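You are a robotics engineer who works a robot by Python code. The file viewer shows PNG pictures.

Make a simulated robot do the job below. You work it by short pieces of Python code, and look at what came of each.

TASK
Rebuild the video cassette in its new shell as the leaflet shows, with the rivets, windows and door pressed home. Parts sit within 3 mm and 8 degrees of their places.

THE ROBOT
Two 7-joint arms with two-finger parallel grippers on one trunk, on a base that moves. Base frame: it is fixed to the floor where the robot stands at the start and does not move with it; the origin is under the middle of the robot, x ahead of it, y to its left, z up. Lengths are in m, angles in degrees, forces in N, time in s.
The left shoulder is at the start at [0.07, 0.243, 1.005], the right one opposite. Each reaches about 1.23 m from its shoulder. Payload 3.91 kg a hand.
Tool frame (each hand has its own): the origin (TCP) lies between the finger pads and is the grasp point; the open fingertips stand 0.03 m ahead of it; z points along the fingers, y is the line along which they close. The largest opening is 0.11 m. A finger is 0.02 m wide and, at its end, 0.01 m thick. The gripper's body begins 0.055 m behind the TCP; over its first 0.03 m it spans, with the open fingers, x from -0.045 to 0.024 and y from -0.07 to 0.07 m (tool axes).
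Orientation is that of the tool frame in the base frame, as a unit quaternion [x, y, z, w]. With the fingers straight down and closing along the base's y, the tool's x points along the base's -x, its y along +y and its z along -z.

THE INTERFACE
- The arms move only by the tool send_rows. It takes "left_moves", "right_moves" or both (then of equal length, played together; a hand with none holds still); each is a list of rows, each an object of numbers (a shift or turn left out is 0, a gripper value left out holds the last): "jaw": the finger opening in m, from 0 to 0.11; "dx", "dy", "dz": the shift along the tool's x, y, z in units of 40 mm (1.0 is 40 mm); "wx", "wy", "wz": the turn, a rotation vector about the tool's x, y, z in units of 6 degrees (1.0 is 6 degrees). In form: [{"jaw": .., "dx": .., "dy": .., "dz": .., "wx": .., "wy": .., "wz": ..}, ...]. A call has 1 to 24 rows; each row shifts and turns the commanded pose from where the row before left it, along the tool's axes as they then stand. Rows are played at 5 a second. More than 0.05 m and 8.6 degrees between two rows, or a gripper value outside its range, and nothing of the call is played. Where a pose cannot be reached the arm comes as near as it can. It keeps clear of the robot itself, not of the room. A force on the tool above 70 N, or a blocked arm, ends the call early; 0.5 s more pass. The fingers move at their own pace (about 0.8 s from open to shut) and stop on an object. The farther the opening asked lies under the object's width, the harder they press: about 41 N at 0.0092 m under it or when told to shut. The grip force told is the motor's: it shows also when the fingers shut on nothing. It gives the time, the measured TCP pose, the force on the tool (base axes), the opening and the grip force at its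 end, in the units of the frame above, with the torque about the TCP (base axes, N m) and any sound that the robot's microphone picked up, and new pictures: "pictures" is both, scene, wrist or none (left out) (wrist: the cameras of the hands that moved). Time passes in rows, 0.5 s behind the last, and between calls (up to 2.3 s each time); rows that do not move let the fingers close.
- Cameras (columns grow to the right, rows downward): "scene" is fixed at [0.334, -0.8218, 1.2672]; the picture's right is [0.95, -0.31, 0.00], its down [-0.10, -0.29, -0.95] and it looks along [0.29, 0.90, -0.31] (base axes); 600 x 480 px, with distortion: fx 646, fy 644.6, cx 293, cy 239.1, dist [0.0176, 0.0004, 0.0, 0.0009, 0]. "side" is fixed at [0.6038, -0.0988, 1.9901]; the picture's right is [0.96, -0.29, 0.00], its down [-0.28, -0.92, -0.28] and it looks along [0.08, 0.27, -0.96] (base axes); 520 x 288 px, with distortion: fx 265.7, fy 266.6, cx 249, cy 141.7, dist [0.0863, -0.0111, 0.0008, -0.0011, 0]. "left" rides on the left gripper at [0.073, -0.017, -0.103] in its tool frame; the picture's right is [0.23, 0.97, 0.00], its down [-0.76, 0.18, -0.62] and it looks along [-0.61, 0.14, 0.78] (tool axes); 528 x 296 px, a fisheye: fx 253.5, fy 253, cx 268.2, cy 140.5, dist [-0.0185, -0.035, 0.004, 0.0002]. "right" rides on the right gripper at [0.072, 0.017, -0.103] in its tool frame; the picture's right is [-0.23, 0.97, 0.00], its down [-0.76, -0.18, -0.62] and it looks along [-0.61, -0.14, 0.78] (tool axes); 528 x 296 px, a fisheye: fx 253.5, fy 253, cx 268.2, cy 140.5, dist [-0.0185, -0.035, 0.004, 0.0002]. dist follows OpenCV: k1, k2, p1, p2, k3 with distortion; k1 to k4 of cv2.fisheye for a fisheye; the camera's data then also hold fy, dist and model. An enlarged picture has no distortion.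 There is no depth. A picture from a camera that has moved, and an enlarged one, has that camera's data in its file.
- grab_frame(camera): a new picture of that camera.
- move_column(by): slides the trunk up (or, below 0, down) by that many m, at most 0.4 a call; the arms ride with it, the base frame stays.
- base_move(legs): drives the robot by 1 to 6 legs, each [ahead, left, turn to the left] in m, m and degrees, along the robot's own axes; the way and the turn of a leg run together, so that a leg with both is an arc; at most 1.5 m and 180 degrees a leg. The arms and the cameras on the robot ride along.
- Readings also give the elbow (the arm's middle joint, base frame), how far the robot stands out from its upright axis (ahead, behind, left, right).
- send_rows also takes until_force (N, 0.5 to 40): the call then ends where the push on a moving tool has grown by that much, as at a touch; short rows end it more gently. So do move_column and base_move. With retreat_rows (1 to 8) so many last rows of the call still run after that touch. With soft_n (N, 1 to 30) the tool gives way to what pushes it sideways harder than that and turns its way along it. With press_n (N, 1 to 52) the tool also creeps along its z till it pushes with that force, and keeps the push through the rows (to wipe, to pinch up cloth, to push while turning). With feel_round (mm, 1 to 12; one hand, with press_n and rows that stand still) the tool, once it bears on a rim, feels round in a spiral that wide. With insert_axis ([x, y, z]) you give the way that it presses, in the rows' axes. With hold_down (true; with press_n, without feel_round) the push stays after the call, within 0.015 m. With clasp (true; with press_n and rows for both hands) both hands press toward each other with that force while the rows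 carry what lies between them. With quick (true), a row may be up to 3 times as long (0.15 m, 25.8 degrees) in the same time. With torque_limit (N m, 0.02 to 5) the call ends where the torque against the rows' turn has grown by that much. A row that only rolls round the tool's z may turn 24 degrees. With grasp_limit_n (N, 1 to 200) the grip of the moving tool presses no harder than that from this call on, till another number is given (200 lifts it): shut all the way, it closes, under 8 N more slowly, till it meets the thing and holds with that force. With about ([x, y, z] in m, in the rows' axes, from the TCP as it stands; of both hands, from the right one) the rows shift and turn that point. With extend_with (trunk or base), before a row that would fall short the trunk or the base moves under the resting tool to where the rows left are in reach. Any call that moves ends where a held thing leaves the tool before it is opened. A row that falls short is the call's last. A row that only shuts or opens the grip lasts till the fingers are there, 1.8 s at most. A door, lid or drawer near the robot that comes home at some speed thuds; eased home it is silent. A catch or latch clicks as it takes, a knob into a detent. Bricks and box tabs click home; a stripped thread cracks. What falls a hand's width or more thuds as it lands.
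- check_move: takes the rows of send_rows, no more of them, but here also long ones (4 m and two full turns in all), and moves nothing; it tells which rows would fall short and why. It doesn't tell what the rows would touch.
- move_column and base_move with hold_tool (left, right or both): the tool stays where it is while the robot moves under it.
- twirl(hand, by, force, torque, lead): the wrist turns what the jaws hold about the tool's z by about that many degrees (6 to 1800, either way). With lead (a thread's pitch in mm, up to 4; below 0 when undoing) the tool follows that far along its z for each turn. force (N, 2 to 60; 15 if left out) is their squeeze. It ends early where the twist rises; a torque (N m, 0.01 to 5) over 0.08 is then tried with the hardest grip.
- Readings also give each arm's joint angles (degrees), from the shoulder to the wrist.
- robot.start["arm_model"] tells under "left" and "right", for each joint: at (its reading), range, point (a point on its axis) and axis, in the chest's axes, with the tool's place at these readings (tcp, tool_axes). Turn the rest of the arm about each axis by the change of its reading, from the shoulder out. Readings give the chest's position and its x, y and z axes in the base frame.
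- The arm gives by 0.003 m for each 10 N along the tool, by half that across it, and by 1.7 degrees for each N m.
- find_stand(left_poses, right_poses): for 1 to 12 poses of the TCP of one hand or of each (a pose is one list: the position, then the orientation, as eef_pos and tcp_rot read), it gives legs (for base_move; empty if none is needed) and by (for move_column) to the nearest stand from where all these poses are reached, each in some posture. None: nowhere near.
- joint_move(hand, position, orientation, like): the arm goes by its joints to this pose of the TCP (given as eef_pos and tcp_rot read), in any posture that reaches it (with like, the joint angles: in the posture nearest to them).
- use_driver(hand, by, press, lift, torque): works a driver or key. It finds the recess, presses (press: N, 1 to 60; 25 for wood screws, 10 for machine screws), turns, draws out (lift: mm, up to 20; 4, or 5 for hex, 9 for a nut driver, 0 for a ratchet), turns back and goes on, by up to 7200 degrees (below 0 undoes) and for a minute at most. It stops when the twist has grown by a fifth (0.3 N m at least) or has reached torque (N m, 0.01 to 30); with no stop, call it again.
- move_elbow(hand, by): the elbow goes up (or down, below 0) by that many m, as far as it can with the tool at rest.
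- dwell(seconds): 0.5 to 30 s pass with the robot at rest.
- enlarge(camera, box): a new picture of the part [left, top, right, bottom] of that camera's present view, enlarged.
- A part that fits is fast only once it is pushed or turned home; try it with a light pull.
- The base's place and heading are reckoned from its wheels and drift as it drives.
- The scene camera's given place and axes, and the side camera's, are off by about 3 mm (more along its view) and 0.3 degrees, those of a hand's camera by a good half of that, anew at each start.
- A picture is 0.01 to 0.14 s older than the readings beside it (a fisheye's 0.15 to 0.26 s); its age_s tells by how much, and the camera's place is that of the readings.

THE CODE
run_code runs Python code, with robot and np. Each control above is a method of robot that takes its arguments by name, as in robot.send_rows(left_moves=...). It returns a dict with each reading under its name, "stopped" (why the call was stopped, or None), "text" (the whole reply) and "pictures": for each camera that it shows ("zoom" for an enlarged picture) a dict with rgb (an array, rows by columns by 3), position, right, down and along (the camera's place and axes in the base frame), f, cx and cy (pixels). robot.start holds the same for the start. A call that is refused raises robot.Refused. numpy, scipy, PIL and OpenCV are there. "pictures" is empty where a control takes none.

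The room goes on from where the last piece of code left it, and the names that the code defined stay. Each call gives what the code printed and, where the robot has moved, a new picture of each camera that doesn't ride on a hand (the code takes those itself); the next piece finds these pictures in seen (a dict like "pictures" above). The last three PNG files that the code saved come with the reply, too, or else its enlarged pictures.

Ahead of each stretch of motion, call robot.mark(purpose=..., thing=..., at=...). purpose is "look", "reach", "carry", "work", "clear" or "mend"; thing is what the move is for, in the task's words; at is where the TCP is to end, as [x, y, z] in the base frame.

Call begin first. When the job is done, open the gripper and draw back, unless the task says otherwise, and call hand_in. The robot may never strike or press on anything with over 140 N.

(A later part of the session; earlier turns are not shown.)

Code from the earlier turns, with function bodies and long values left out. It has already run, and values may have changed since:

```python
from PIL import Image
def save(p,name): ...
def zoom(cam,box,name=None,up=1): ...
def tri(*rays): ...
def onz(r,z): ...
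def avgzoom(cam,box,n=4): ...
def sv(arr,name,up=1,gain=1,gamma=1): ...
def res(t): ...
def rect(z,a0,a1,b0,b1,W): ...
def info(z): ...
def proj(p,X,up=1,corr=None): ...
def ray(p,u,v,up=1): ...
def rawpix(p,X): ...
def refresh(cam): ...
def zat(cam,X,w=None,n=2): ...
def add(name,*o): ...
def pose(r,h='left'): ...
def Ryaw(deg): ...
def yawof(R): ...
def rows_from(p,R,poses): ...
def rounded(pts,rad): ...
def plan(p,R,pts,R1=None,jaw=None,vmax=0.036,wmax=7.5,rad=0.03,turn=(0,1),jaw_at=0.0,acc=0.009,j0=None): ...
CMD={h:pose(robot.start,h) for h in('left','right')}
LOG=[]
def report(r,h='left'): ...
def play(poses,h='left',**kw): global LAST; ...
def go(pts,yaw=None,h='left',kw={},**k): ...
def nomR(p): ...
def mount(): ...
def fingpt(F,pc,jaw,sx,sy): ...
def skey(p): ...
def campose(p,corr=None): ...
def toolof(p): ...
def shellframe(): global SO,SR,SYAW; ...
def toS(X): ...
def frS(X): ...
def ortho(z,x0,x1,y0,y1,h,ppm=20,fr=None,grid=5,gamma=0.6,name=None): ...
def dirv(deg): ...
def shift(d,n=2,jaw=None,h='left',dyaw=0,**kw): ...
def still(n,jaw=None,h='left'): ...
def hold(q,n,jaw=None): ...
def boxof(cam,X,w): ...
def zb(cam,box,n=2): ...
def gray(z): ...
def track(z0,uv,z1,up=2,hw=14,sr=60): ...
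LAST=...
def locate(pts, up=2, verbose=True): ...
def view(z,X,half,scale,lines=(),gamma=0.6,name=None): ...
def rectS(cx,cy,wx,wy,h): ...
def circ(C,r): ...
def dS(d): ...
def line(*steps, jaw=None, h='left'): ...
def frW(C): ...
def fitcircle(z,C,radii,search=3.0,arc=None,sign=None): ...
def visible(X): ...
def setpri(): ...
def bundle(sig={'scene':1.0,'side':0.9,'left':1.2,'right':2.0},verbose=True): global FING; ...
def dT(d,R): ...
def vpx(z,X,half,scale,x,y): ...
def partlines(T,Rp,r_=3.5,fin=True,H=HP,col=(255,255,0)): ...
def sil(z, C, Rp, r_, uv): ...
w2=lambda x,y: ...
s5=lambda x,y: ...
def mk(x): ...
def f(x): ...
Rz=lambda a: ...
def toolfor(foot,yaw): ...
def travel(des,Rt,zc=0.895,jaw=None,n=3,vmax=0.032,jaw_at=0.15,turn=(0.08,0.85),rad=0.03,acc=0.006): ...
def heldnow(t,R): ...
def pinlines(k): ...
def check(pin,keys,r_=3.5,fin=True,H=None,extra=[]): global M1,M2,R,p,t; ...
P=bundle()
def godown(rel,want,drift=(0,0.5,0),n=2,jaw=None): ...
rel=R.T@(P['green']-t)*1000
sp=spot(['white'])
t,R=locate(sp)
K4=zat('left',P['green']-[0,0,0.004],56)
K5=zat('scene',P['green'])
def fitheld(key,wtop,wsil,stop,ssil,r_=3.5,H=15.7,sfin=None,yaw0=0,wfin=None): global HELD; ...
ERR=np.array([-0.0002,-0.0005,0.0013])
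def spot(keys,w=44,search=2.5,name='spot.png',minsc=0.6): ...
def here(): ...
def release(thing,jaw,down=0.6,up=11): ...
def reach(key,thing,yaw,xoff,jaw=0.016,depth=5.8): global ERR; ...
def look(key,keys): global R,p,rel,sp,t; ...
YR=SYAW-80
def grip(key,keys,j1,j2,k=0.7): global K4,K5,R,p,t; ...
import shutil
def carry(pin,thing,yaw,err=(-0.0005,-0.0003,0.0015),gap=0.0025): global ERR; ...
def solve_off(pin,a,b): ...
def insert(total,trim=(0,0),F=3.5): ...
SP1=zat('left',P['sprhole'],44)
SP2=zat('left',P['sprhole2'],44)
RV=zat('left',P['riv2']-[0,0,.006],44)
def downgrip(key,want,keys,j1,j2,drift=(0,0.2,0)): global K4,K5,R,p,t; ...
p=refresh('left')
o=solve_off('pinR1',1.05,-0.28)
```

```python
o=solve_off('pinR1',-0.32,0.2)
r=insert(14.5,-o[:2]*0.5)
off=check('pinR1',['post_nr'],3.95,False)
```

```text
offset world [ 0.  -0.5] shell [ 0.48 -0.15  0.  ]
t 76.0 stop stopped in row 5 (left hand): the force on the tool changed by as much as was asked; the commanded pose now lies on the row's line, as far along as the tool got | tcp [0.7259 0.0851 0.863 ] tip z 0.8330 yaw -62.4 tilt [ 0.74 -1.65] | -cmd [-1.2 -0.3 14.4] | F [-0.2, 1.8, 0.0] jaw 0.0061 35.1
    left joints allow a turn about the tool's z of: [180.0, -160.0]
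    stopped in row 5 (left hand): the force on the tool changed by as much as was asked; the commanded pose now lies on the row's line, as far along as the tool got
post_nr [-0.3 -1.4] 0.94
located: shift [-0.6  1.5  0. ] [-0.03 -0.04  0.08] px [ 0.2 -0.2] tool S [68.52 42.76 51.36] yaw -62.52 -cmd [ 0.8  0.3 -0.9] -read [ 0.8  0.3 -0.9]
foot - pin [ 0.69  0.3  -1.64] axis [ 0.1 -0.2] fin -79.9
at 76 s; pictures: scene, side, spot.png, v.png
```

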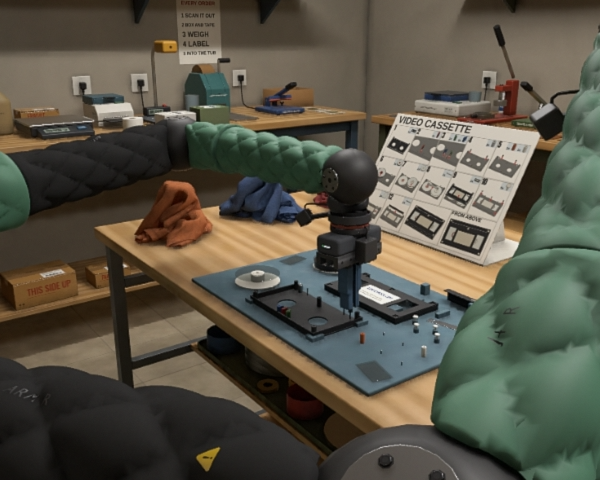

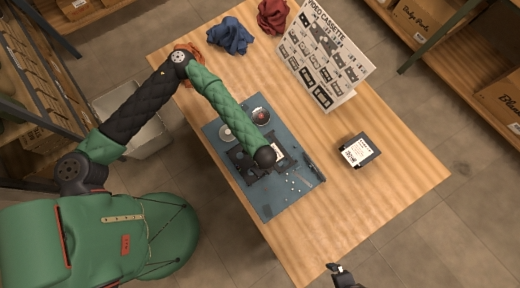

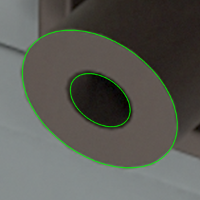

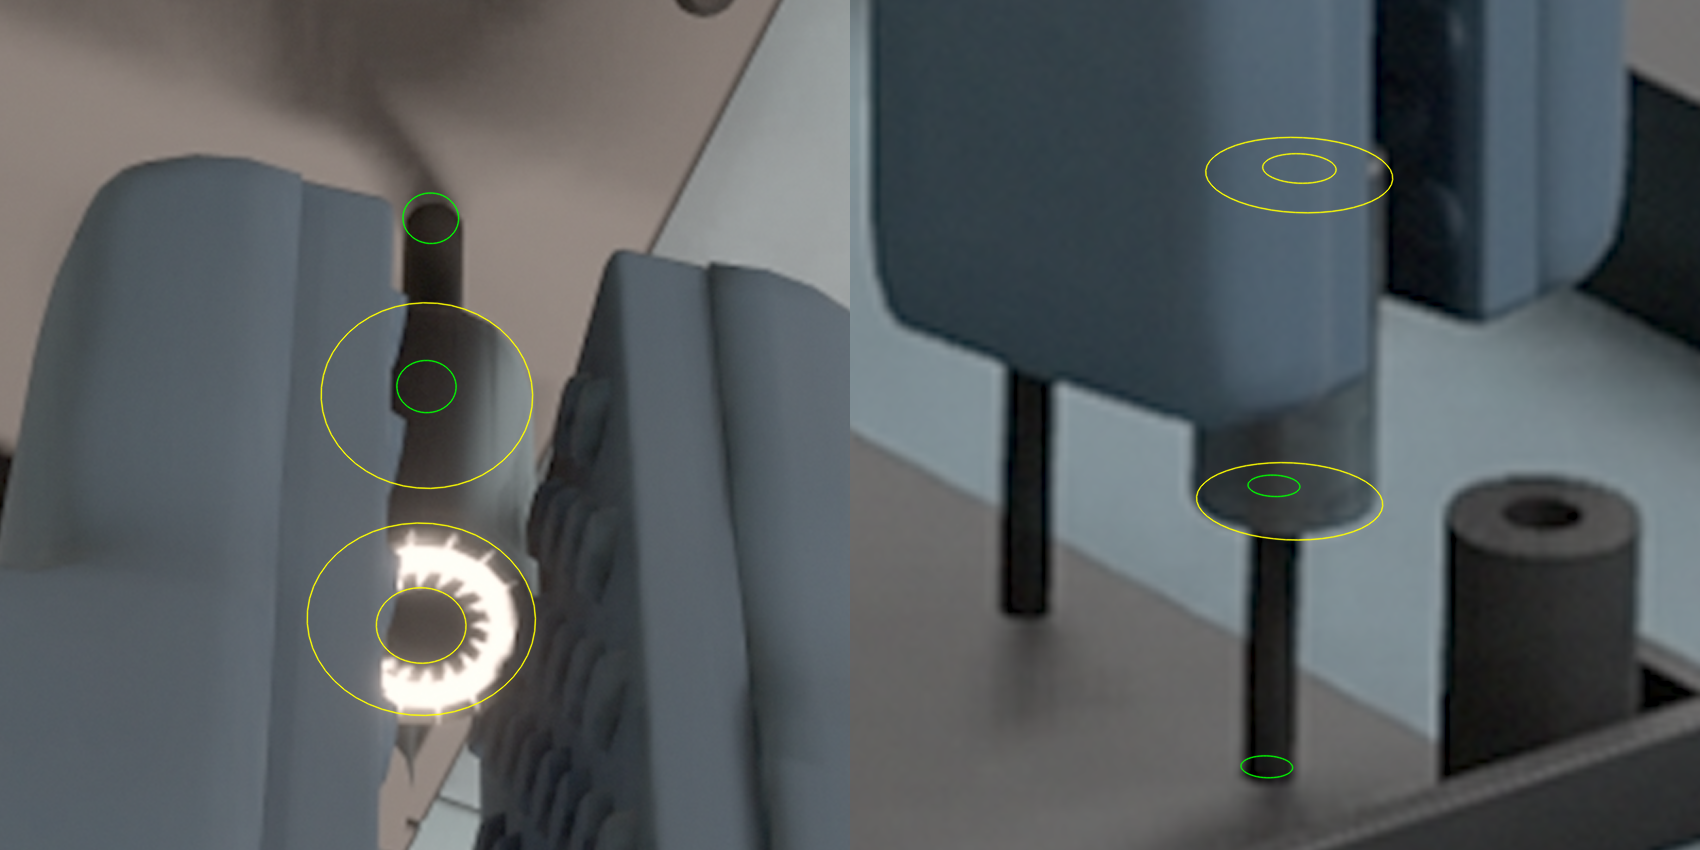

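```python
def recmd(ez=0.0006):
    c=LOG[-1][0]; CMD['left']=(np.array([c[0][0],c[0][1],pose(LAST)[0][2]-ez]),c[1].copy())
recmd()
o=solve_off('pinR1',0.0,0.32)
r=play(line((-o+[0,0,-0.2],1),([0,0,-2.7],3),([0,0,-8],4),([0,0,-1.4],2),([0,0,0],1)),until_force=5)
off=check('pinR1',['post_nr'],3.95,False)
```

```text
offset world [ 0.23 -0.28] shell [0.34 0.13 0.  ]
t 78.4 stop None | tcp [0.7259 0.0841 0.8498] tip z 0.8198 yaw -62.4 tilt [ 0.74 -1.65] | -cmd [-1.  -1.5 -0.3] | F [0.6, 2.3, -0.2] jaw 0.0061 35.6
    left joints allow a turn about the tool's z of: [180.0, -160.0]
post_nr [ 0.6 -1.5] 0.97
located: shift [-1.8  1.6 -1.3] [0.   0.   0.05] px [ 0.  -0.3] tool S [69.18 41.79 38.98] yaw -62.54 -cmd [-0.9 -1.2 -0.4] -read [ 0.1  0.4 -0.1]
foot - pin [  1.36  -0.7  -14.02] axis [ 0.2 -0.1] fin -80.0
at 78 s; pictures: scene, side, spot.png, v.png
```

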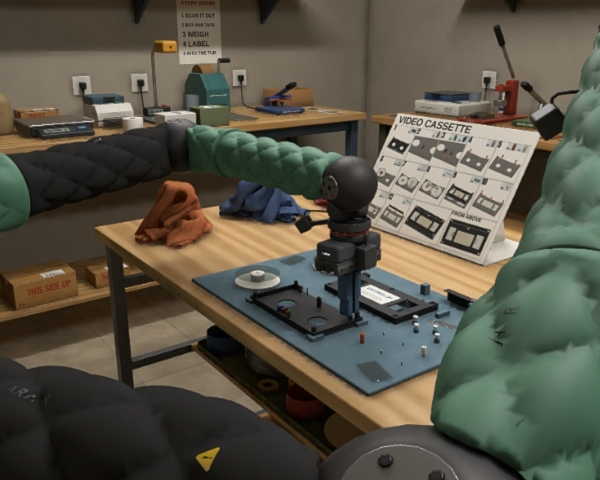

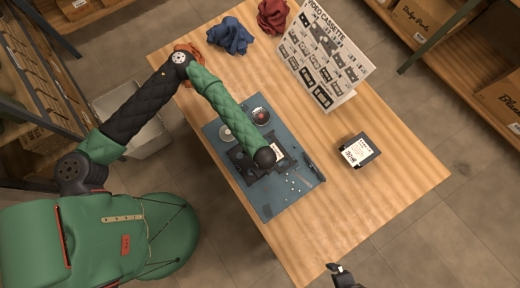

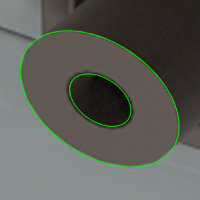

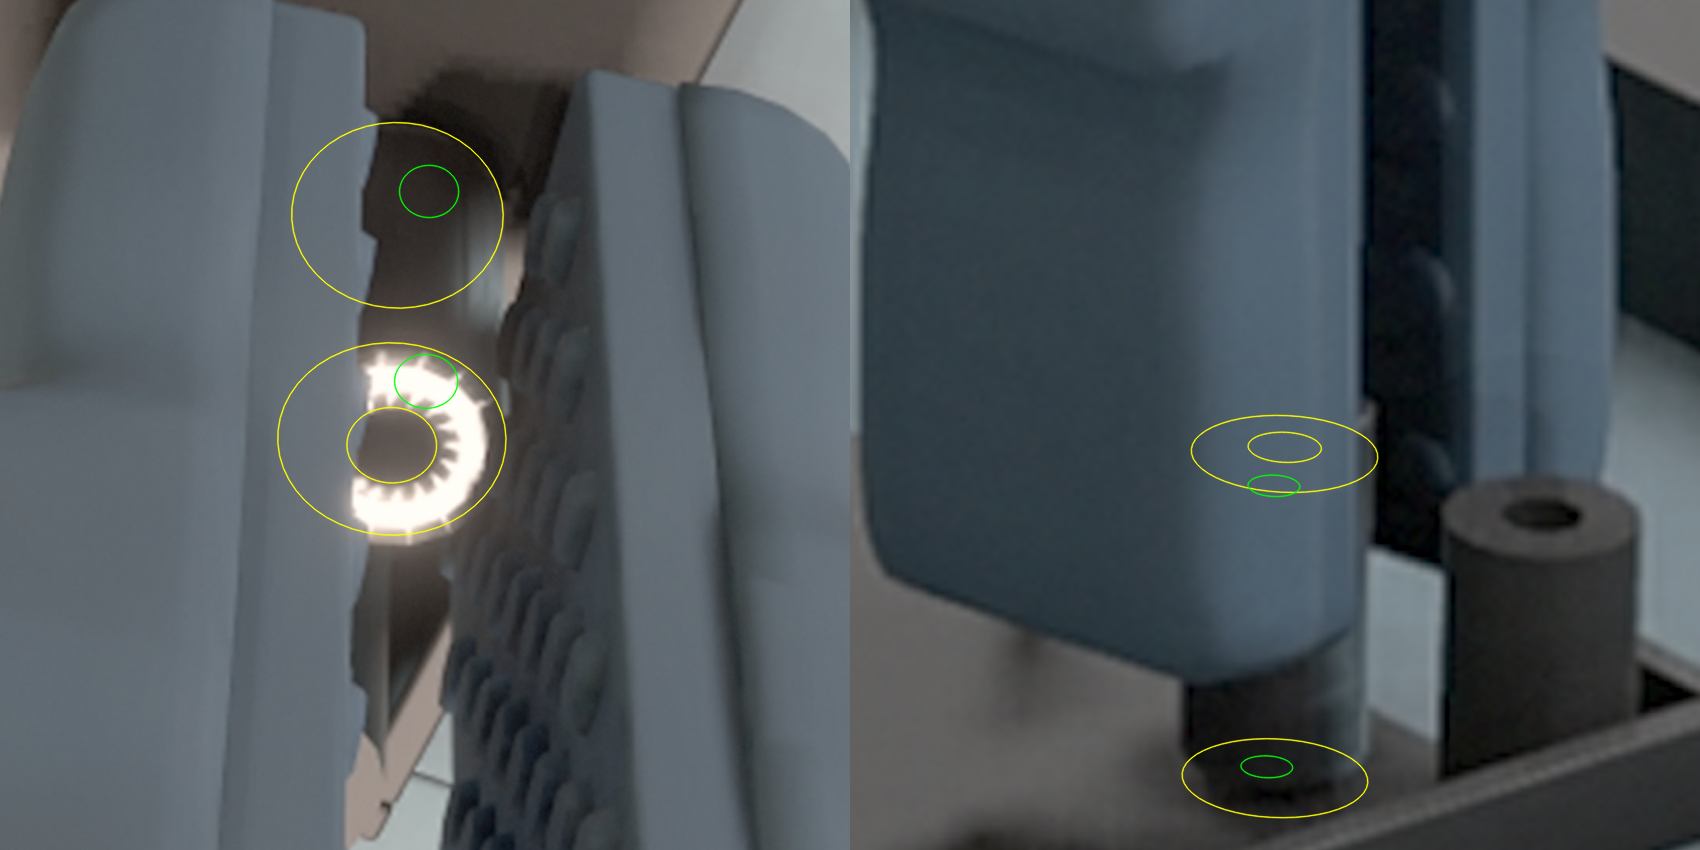

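```python
r=release('steel roller',0.0118,0.3)
r=reach('orange','orange roller',YR,1.5)
p=refresh('left'); sv(p['rgb'],'w.png',2)
look('orange',['riv2','riv1','white'])
K3=zat('scene',frS([60,40,12])); view(K3,frS([65,42,12]),90,4,name='k3.png');
```

```text
t 80.0 stop None | tcp [0.7243 0.0852 0.8616] tip z 0.8316 yaw -62.4 tilt [ 0.74 -1.65] | -cmd [-2.6 -0.4  0.8] | F [0.3, 0.3, 0.5] jaw 0.0122 0.0
    left joints allow a turn about the tool's z of: [180.0, -160.0]
t 82.5 stop None | tcp [ 0.714  -0.0023  0.8585] tip z 0.8285 yaw -62.4 tilt [0.16 0.04] | -cmd [-0.9 -2.7 -0. ] | F [0.1, 0.0, 0.3] jaw 0.0162 0.1
    left joints allow a turn about the tool's z of: [180.0, -160.0]
orange [ 0.2 -0.3] 0.82; riv2 [-0.2 -0.1] 0.30; riv1 [-0.2 -0.2] 0.29; white [-1.4  2. ] 0.11 REJ
located: shift [-1.7 -0.2  0.5] [-0.03 -0.09  0.05] px [ 0.1 -0.5 -0.2  0.4  0.2  0.2] tool S [147.93   5.47  48.09] yaw -62.56 -cmd [ 0.  -1.9  0.3] -read [0.9 0.7 0.3]
in tool [ 3.16  0.18 34.99]
at 83 s; pictures: scene, side, w.png, spot.png, k3.png
```

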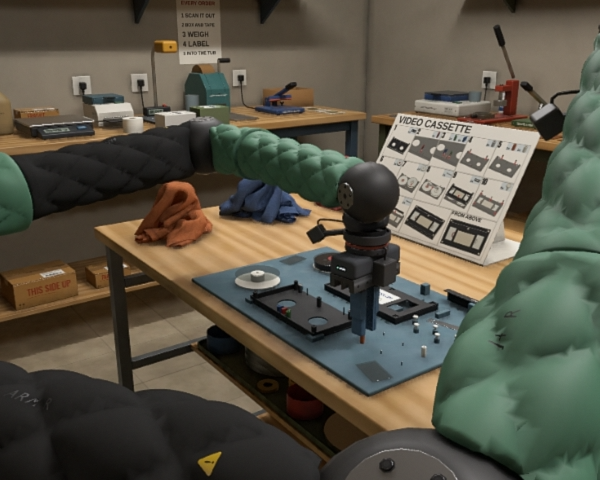

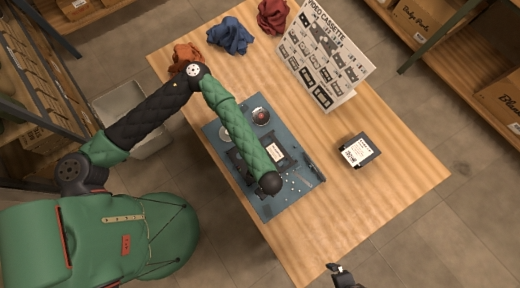

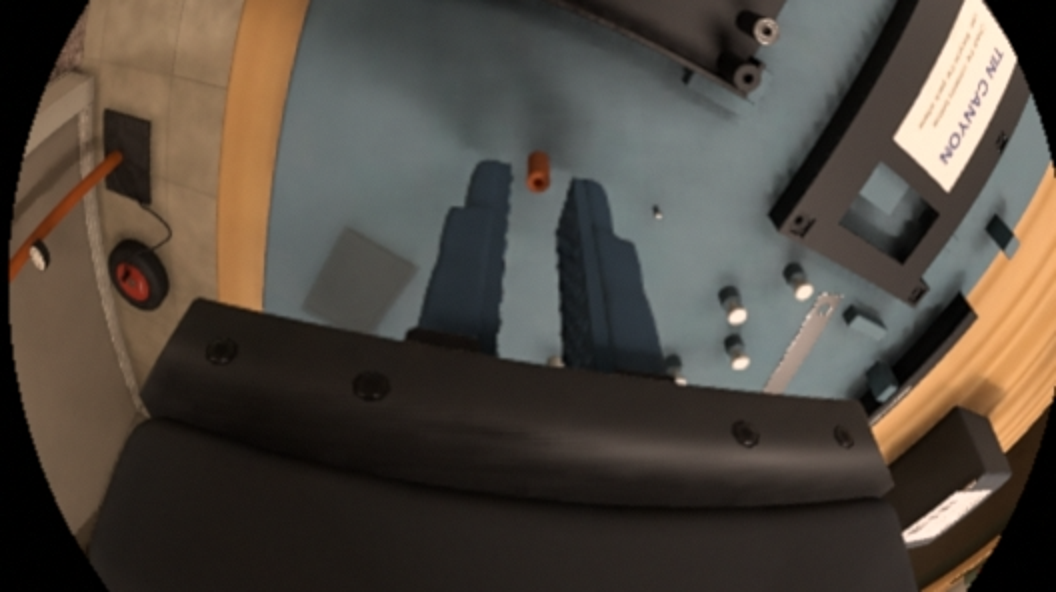

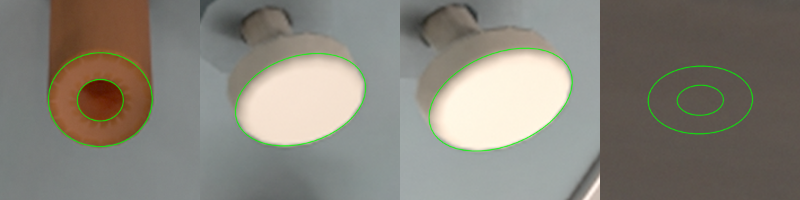

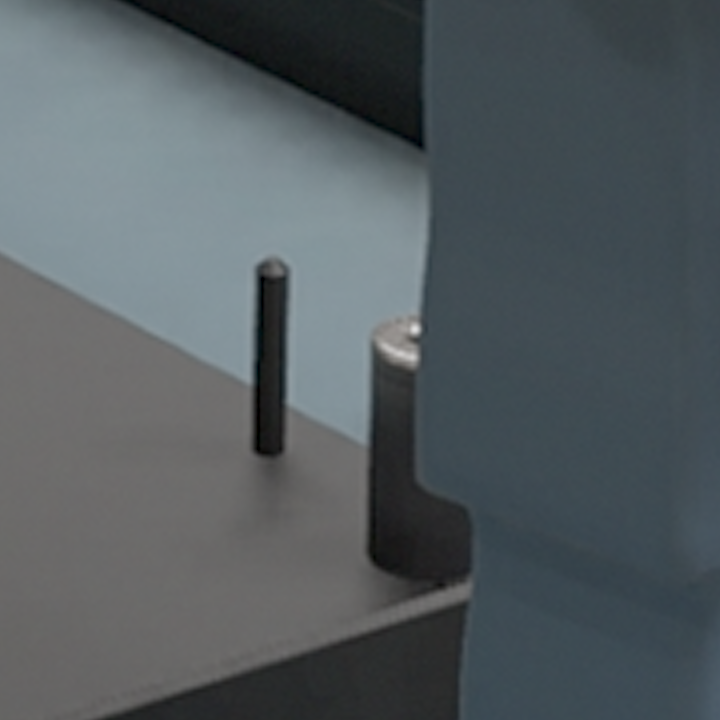

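```python
downgrip('orange',(2.6,0,23.3),['riv2','riv1','riv3'],0.0105,0.0039)
```

```text
t 84.5 stop None | tcp [ 0.7144 -0.0005  0.8472] tip z 0.8172 yaw -62.5 tilt [-0.08  0.31] | -cmd [-0.4 -1.2  0.4] | F [1.1, 0.0, 0.6] jaw 0.006 7.9
    left joints allow a turn about the tool's z of: [180.0, -160.0]
riv2 [ 0.4 -0. ] 0.30; riv1 [ 0.4 -0.1] 0.29; riv3 [ 0.3 -0.1] 0.23 REJ
located: shift [-1.3  0.3 -0.5] [ 0.08  0.   -0.01] px [-0.4  0.1  0.3 -0.2] tool S [146.88   5.64  36.7 ] yaw -62.51 -cmd [-0.  -1.2  0.6] -read [ 0.3 -0.   0.2]
at 85 s; pictures: scene, side, k4.png, k5.png
```

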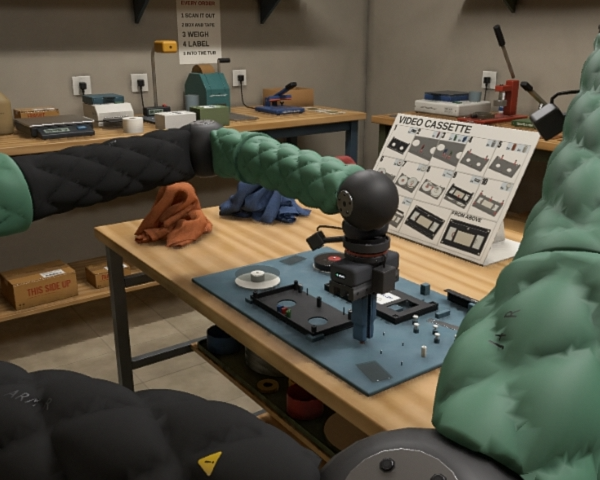

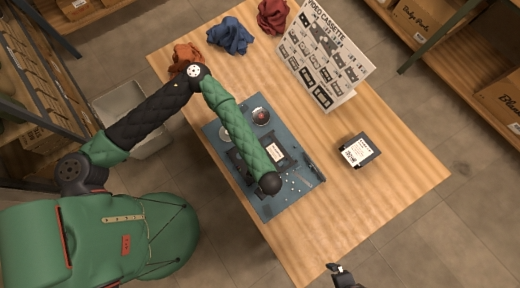

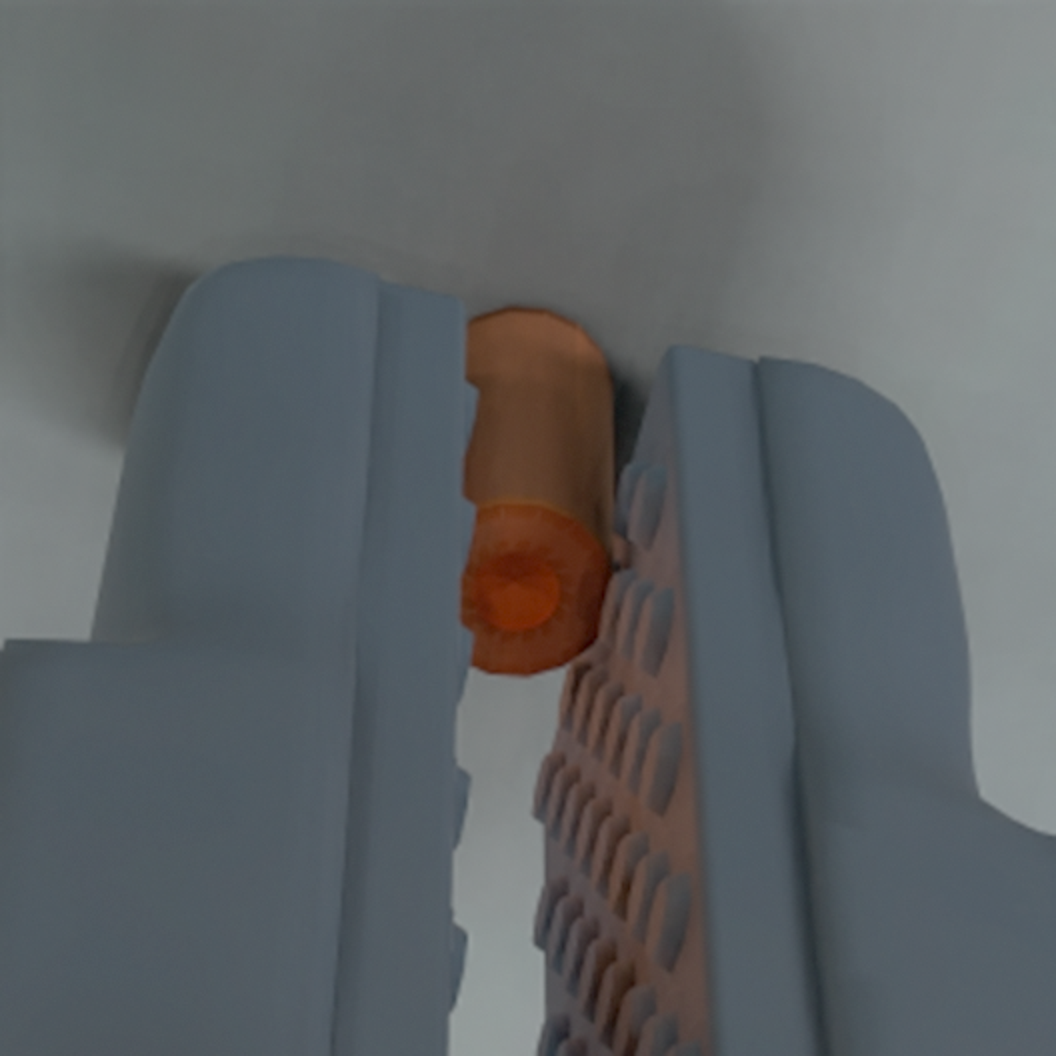

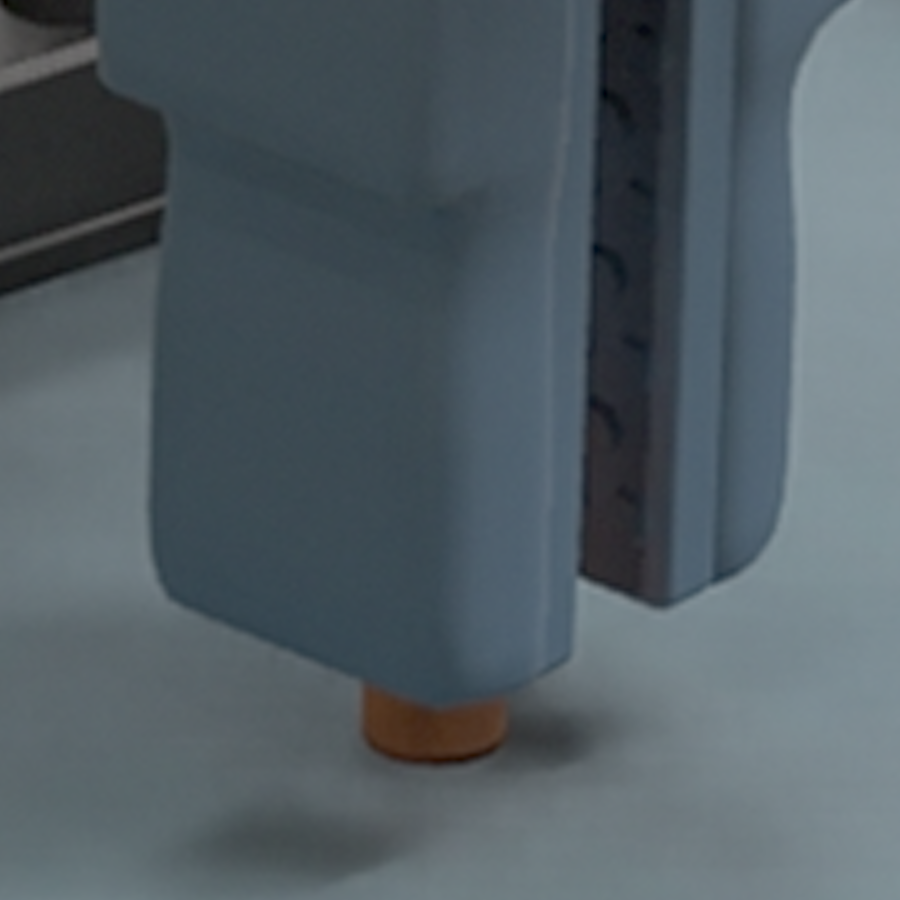

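```python
fitheld('orange',(515,590),[(520,306),(470,319),(572,320),(607,365)],None,[(362,728),(506,732),(435,766),(385,756)],r_=3.5,yaw0=yawof(R))
r=carry('pinL2','orange roller',YR,err=(-0.0012,-0.0008,0.0016),gap=0.0028)
p=refresh('left'); sv(p['rgb'],'w.png',2)
off=check('pinL2',['post_fl','post_nl','post_m'],3.5,False)
```

```text
[ -0.096   -0.1677  -0.2598   1.2215   0.027  -62.4574] [-0.   0.  -0.5 -0.2  0.1  0.2  1.1 -0.3 -0.   0.8  0.4  0.   0.  -0.4]
top in tool [ 1.9461 -0.2476 23.8608] foot [ 2.1706 -0.1035 39.5586] fin rel 0.05053341647830223
t 87.8 stop None | tcp [0.6945 0.1986 0.8671] tip z 0.8371 yaw -62.5 tilt [-0.22 -0.8 ] | -cmd [-1.  -2.   1.7] | F [0.2, 0.1, 0.5] jaw 0.006 7.2
    left joints allow a turn about the tool's z of: [170.0, -170.0]
post_fl [ 0.1 -1.9] 0.80; post_nl [ 0.1 -2.2] 0.60 REJ; post_m [ 0. -2.] 0.99
located: shift [-1.   1.5  0.7] [ 0.04 -0.01  0.1 ] px [ 0.  -0.7  0.5  0.4] tool S [-51.07  47.2   55.65] yaw -62.54 -cmd [-0.3  0.2  1. ] -read [ 0.7  2.2 -0.7]
foot - pin [-0.83  1.11  2.21] axis [ 0.1 -0.2] fin -79.9
at 88 s; pictures: scene, side, w.png, spot.png, v.png
```

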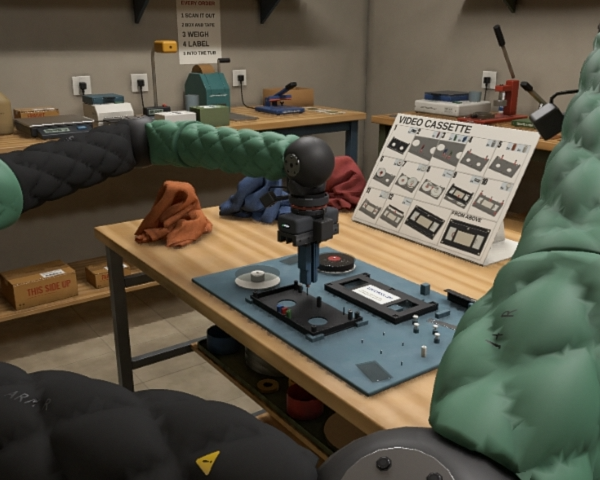

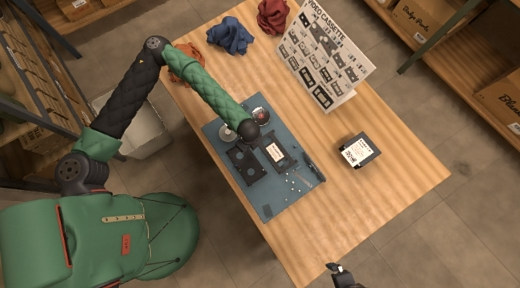

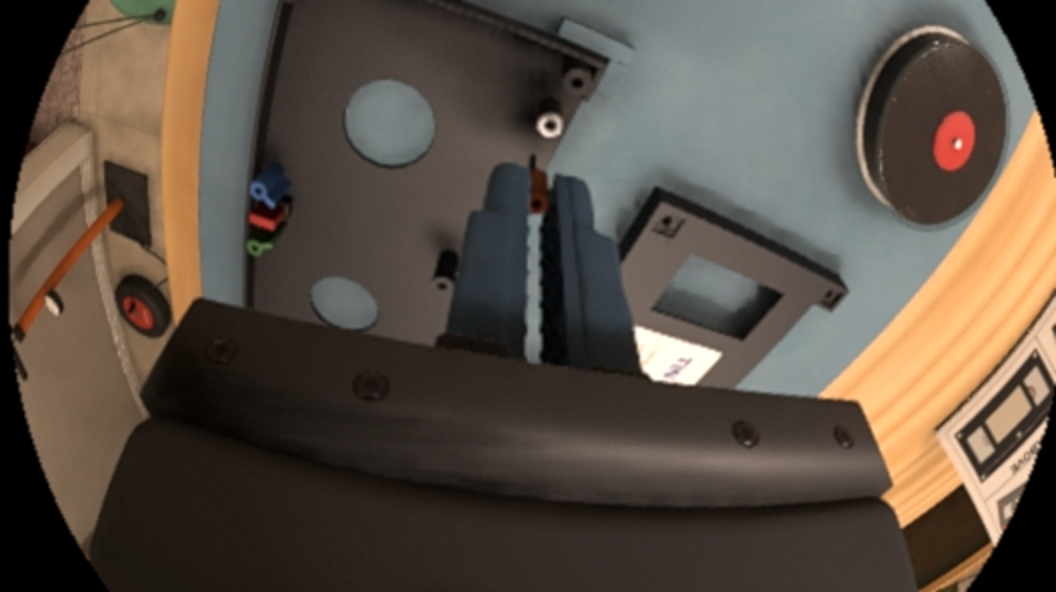

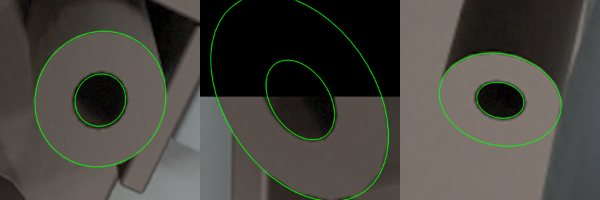

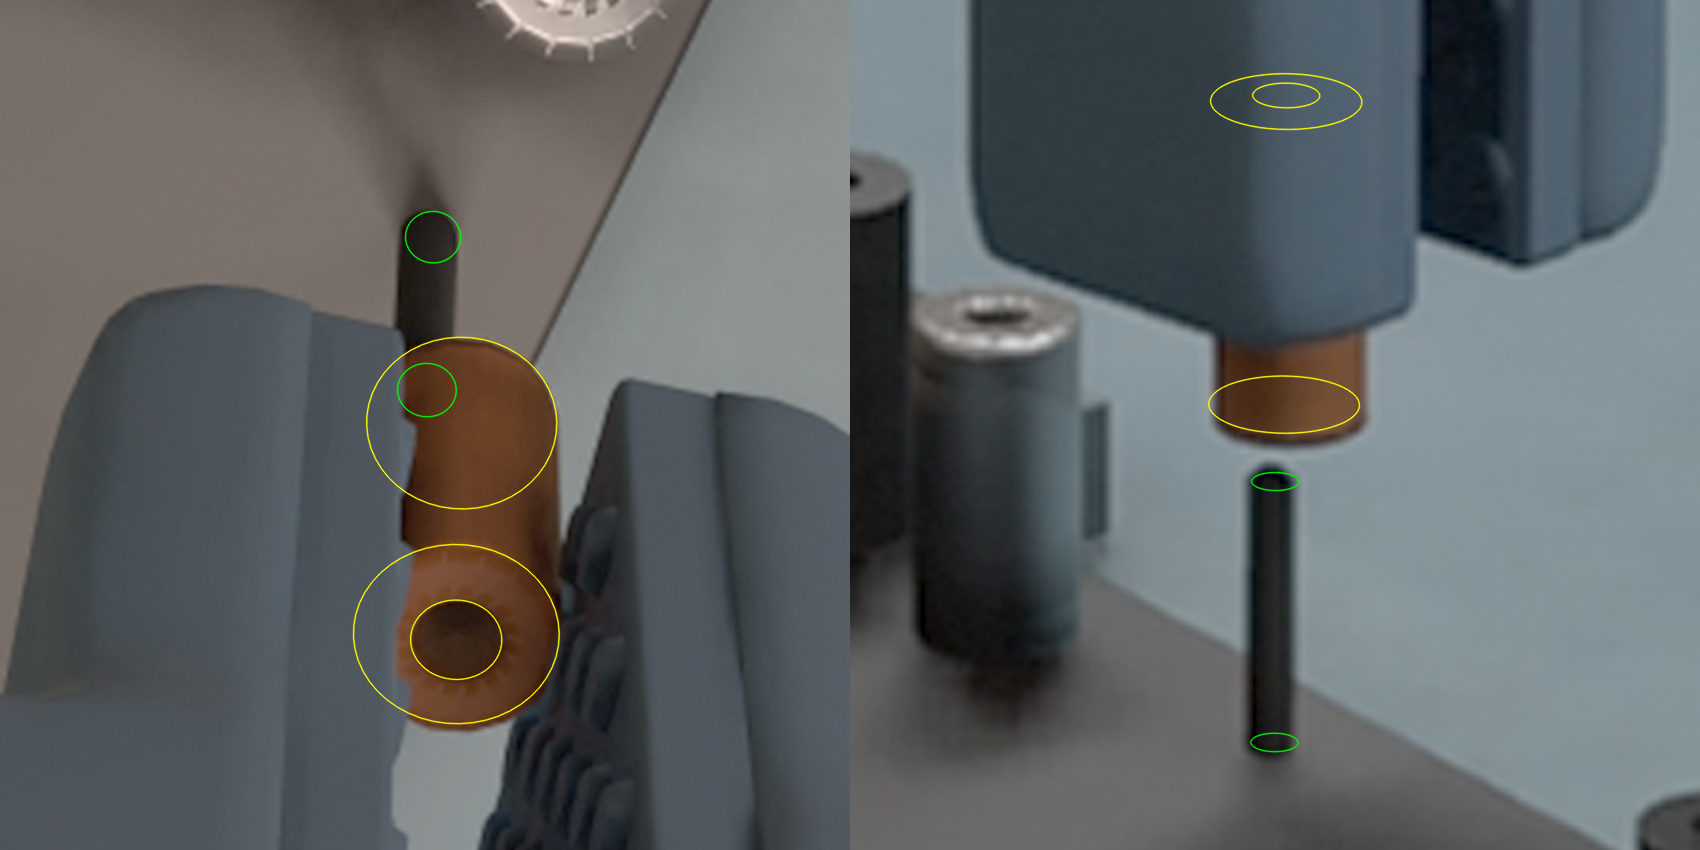

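```python
o=solve_off('pinL2',1.43,0.81)
r=play(line((-o*0.85+[0,0,-0.5],2),([0,0,0],2)))
off=check('pinL2',['post_fl','post_m'],3.5,False)
```

```text
offset world [1.15 0.85] shell [-0.46  1.35  0.  ]
t 88.7 stop None | tcp [0.6935 0.1988 0.8657] tip z 0.8357 yaw -62.5 tilt [-0.22 -0.8 ] | -cmd [-1.  -1.1  0.8] | F [0.5, 0.1, -0.3] jaw 0.006 7.7
    left joints allow a turn about the tool's z of: [170.0, -170.0]
post_fl [ 0.3 -1.2] 0.80; post_m [ 0.2 -1. ] 0.94
located: shift [-1.3  1.3 -0.1] [-0.01 -0.01  0.05] px [ 0.1 -0.6  0.1  0.5] tool S [-50.49  45.8   55.36] yaw -62.53 -cmd [-0.5 -0.   1.2] -read [0.5 1.  0.4]
foot - pin [-0.27 -0.3   1.93] axis [ 0.2 -0.2] fin -79.9
at 89 s; pictures: scene, side, spot.png, v.png
```

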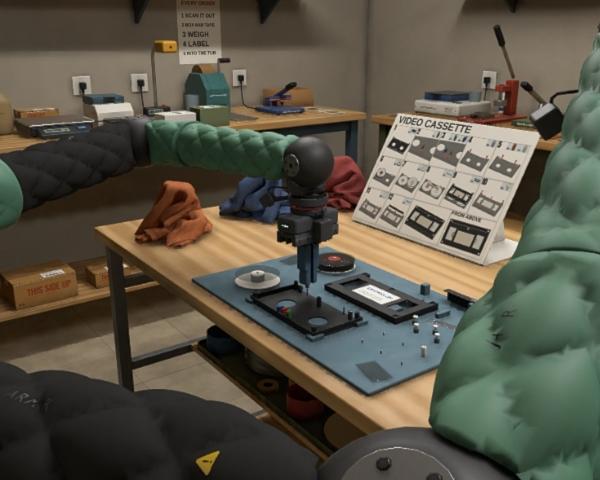

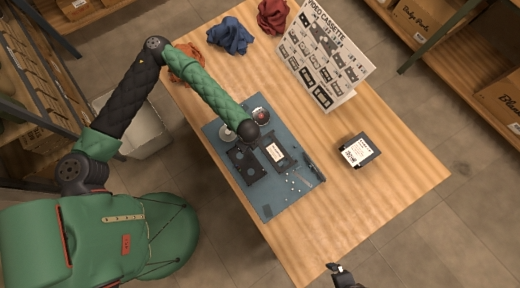

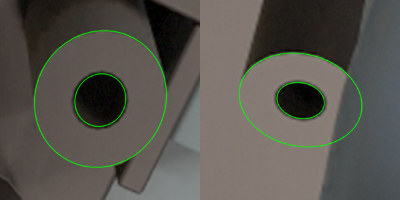

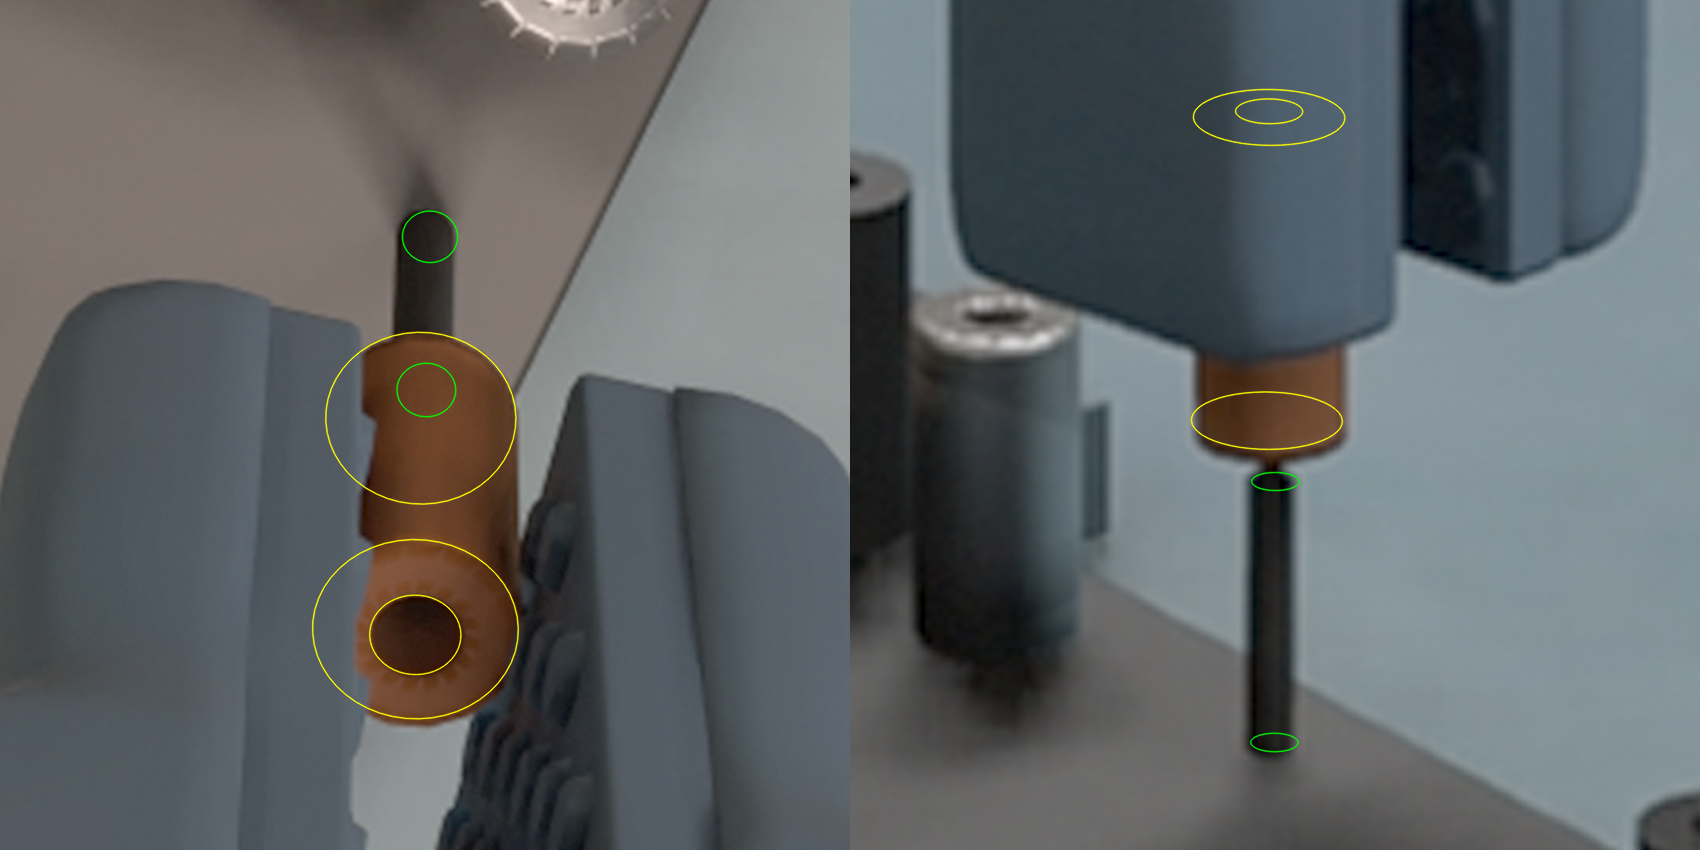

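```python
r=insert(15.0,(0,0),F=4.5)
off=check('pinL2',['post_fl','post_m'],3.5,False)
```

```text
t 91.3 stop None | tcp [0.6938 0.1987 0.8501] tip z 0.8201 yaw -62.5 tilt [-0.22 -0.8 ] | -cmd [-0.7 -1.2  0.2] | F [0.6, 0.2, 0.7] jaw 0.006 7.3
    left joints allow a turn about the tool's z of: [170.0, -170.0]
post_fl [ 0.6 -0.6] 0.75; post_m [ 0.4 -0.4] 0.94
located: shift [-1.8  0.7  0.1] [0.02 0.   0.09] px [-0.3 -0.6  0.4  0.7] tool S [-50.14  45.7   39.67] yaw -62.51 -cmd [-0.5 -0.4  0.5] -read [0.2 0.8 0.3]
foot - pin [  0.14  -0.42 -13.77] axis [ 0.2 -0.1] fin -79.9
at 91 s; pictures: scene, side, spot.png, v.png
```

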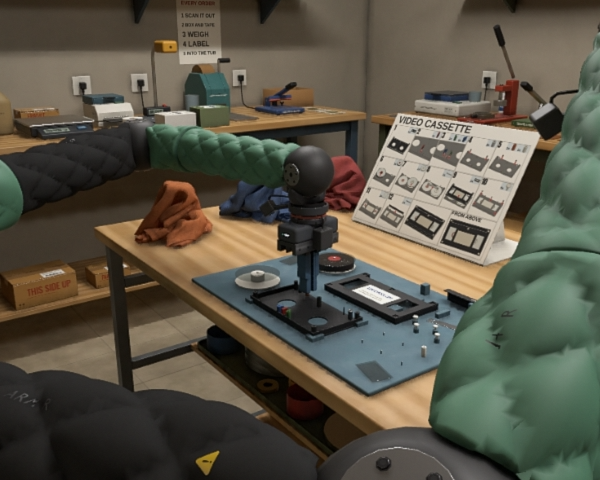

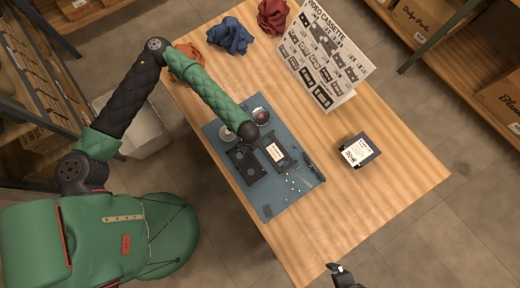

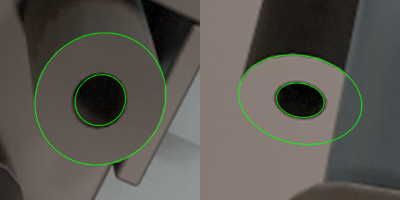

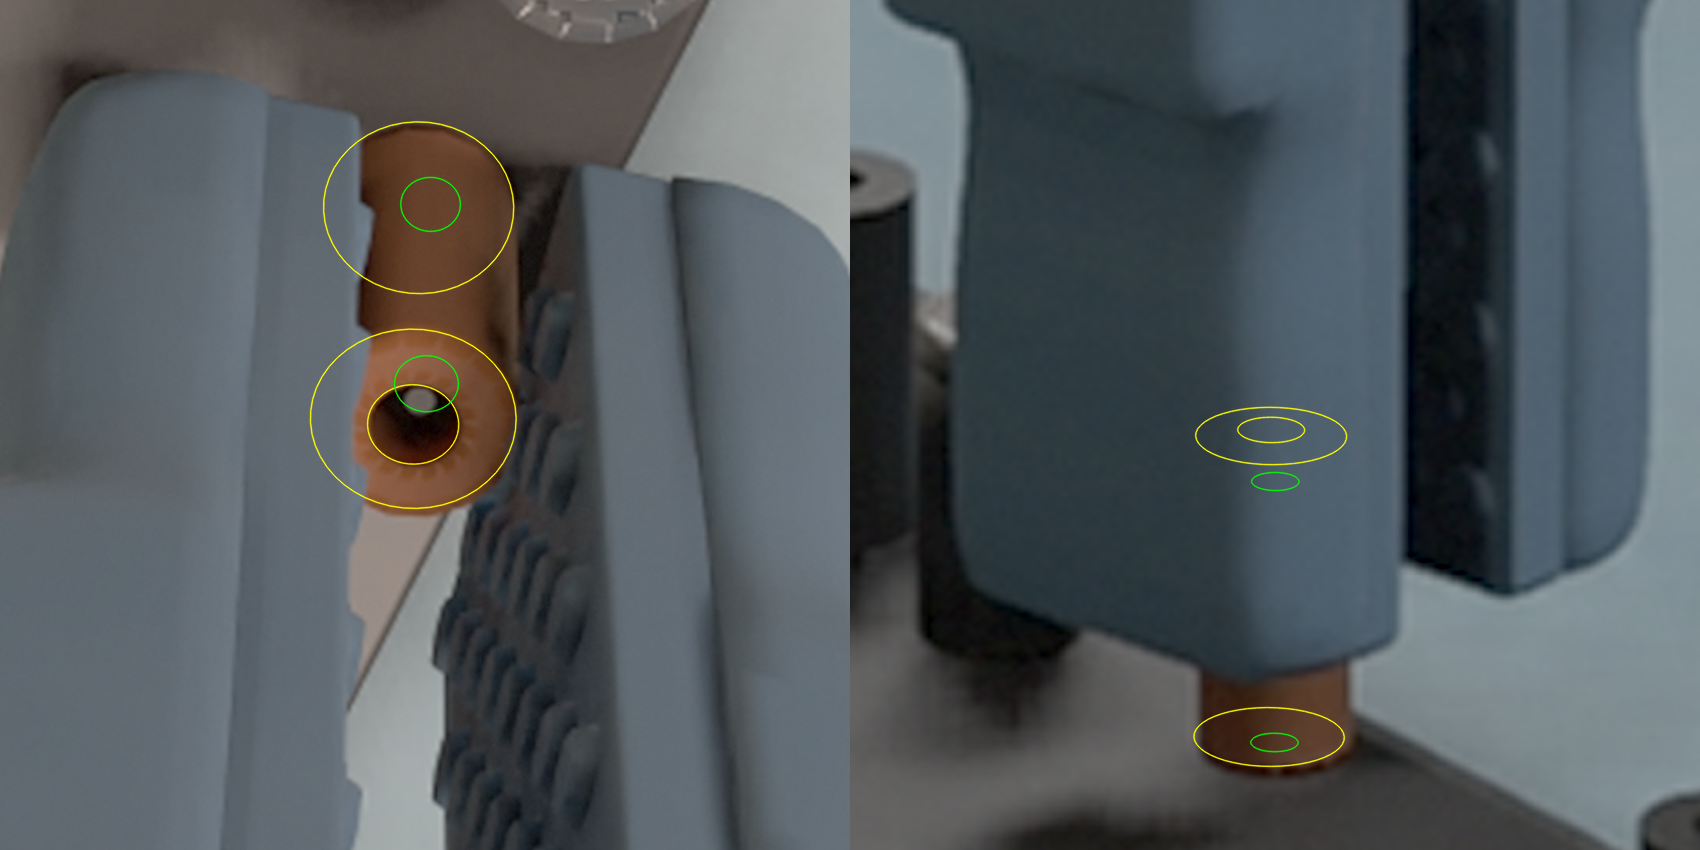

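```python
def reach(key,thing,yaw,xoff,jaw=0.016,depth=5.8,err=(-0.0004,-0.001,0.0002),zc=0.89):
    global ERR
    ERR=np.array(err)
    des=P[key]+xoff/1000*dirv(yaw)+[0,0,0.0298+0.005]
    robot.mark(purpose='reach',thing=thing,at=list(des-[0,0,0.005+depth/1000]))
    return travel(des,yaw,zc=zc,jaw=jaw,turn=(0.05,0.9))
r=release('orange roller',0.011,0)
r=reach('white','white roller',YR,-1.0)
p=refresh('left'); sv(p['rgb'],'w.png',2)
look('white',['riv2','riv3','riv4','riv5'])
```

```text
t 92.8 stop None | tcp [0.6937 0.1994 0.8598] tip z 0.8298 yaw -62.5 tilt [-0.22 -0.8 ] | -cmd [-0.8 -0.5 -1.1] | F [0.4, -0.9, 0.0] jaw 0.0112 0.0
    left joints allow a turn about the tool's z of: [170.0, -170.0]
t 96.5 stop None | tcp [ 0.7804 -0.0667  0.8576] tip z 0.8276 yaw -62.5 tilt [-0.31 -0.08] | -cmd [-1.6 -1.4 -0.8] | F [0.3, 0.1, -0.4] jaw 0.0165 0.0
    left joints allow a turn about the tool's z of: [180.0, -160.0]
white [-0.4 -0.4] 0.69; riv2 [-0.7 -0.5] 0.29; riv3 [-0.8 -0.5] 0.30; riv4 [-0.7 -0.4] 0.29; riv5 [-1.1 -0.3] 0.29
located: shift [-0.6  1.5  0.5] [-0.02 -0.02  0.01] px [-0.2 -1.4 -0.4  0.5 -0.1 -0.2 -0.5 -0.1  1.6  1.5] tool S [230.11  49.22  47.21] yaw -62.56 -cmd [-0.8 -1.6 -0.5] -read [ 0.8 -0.2  0.3]
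in tool [-0.68  0.75 34.11]
at 97 s; pictures: scene, side, w.png, spot.png
```

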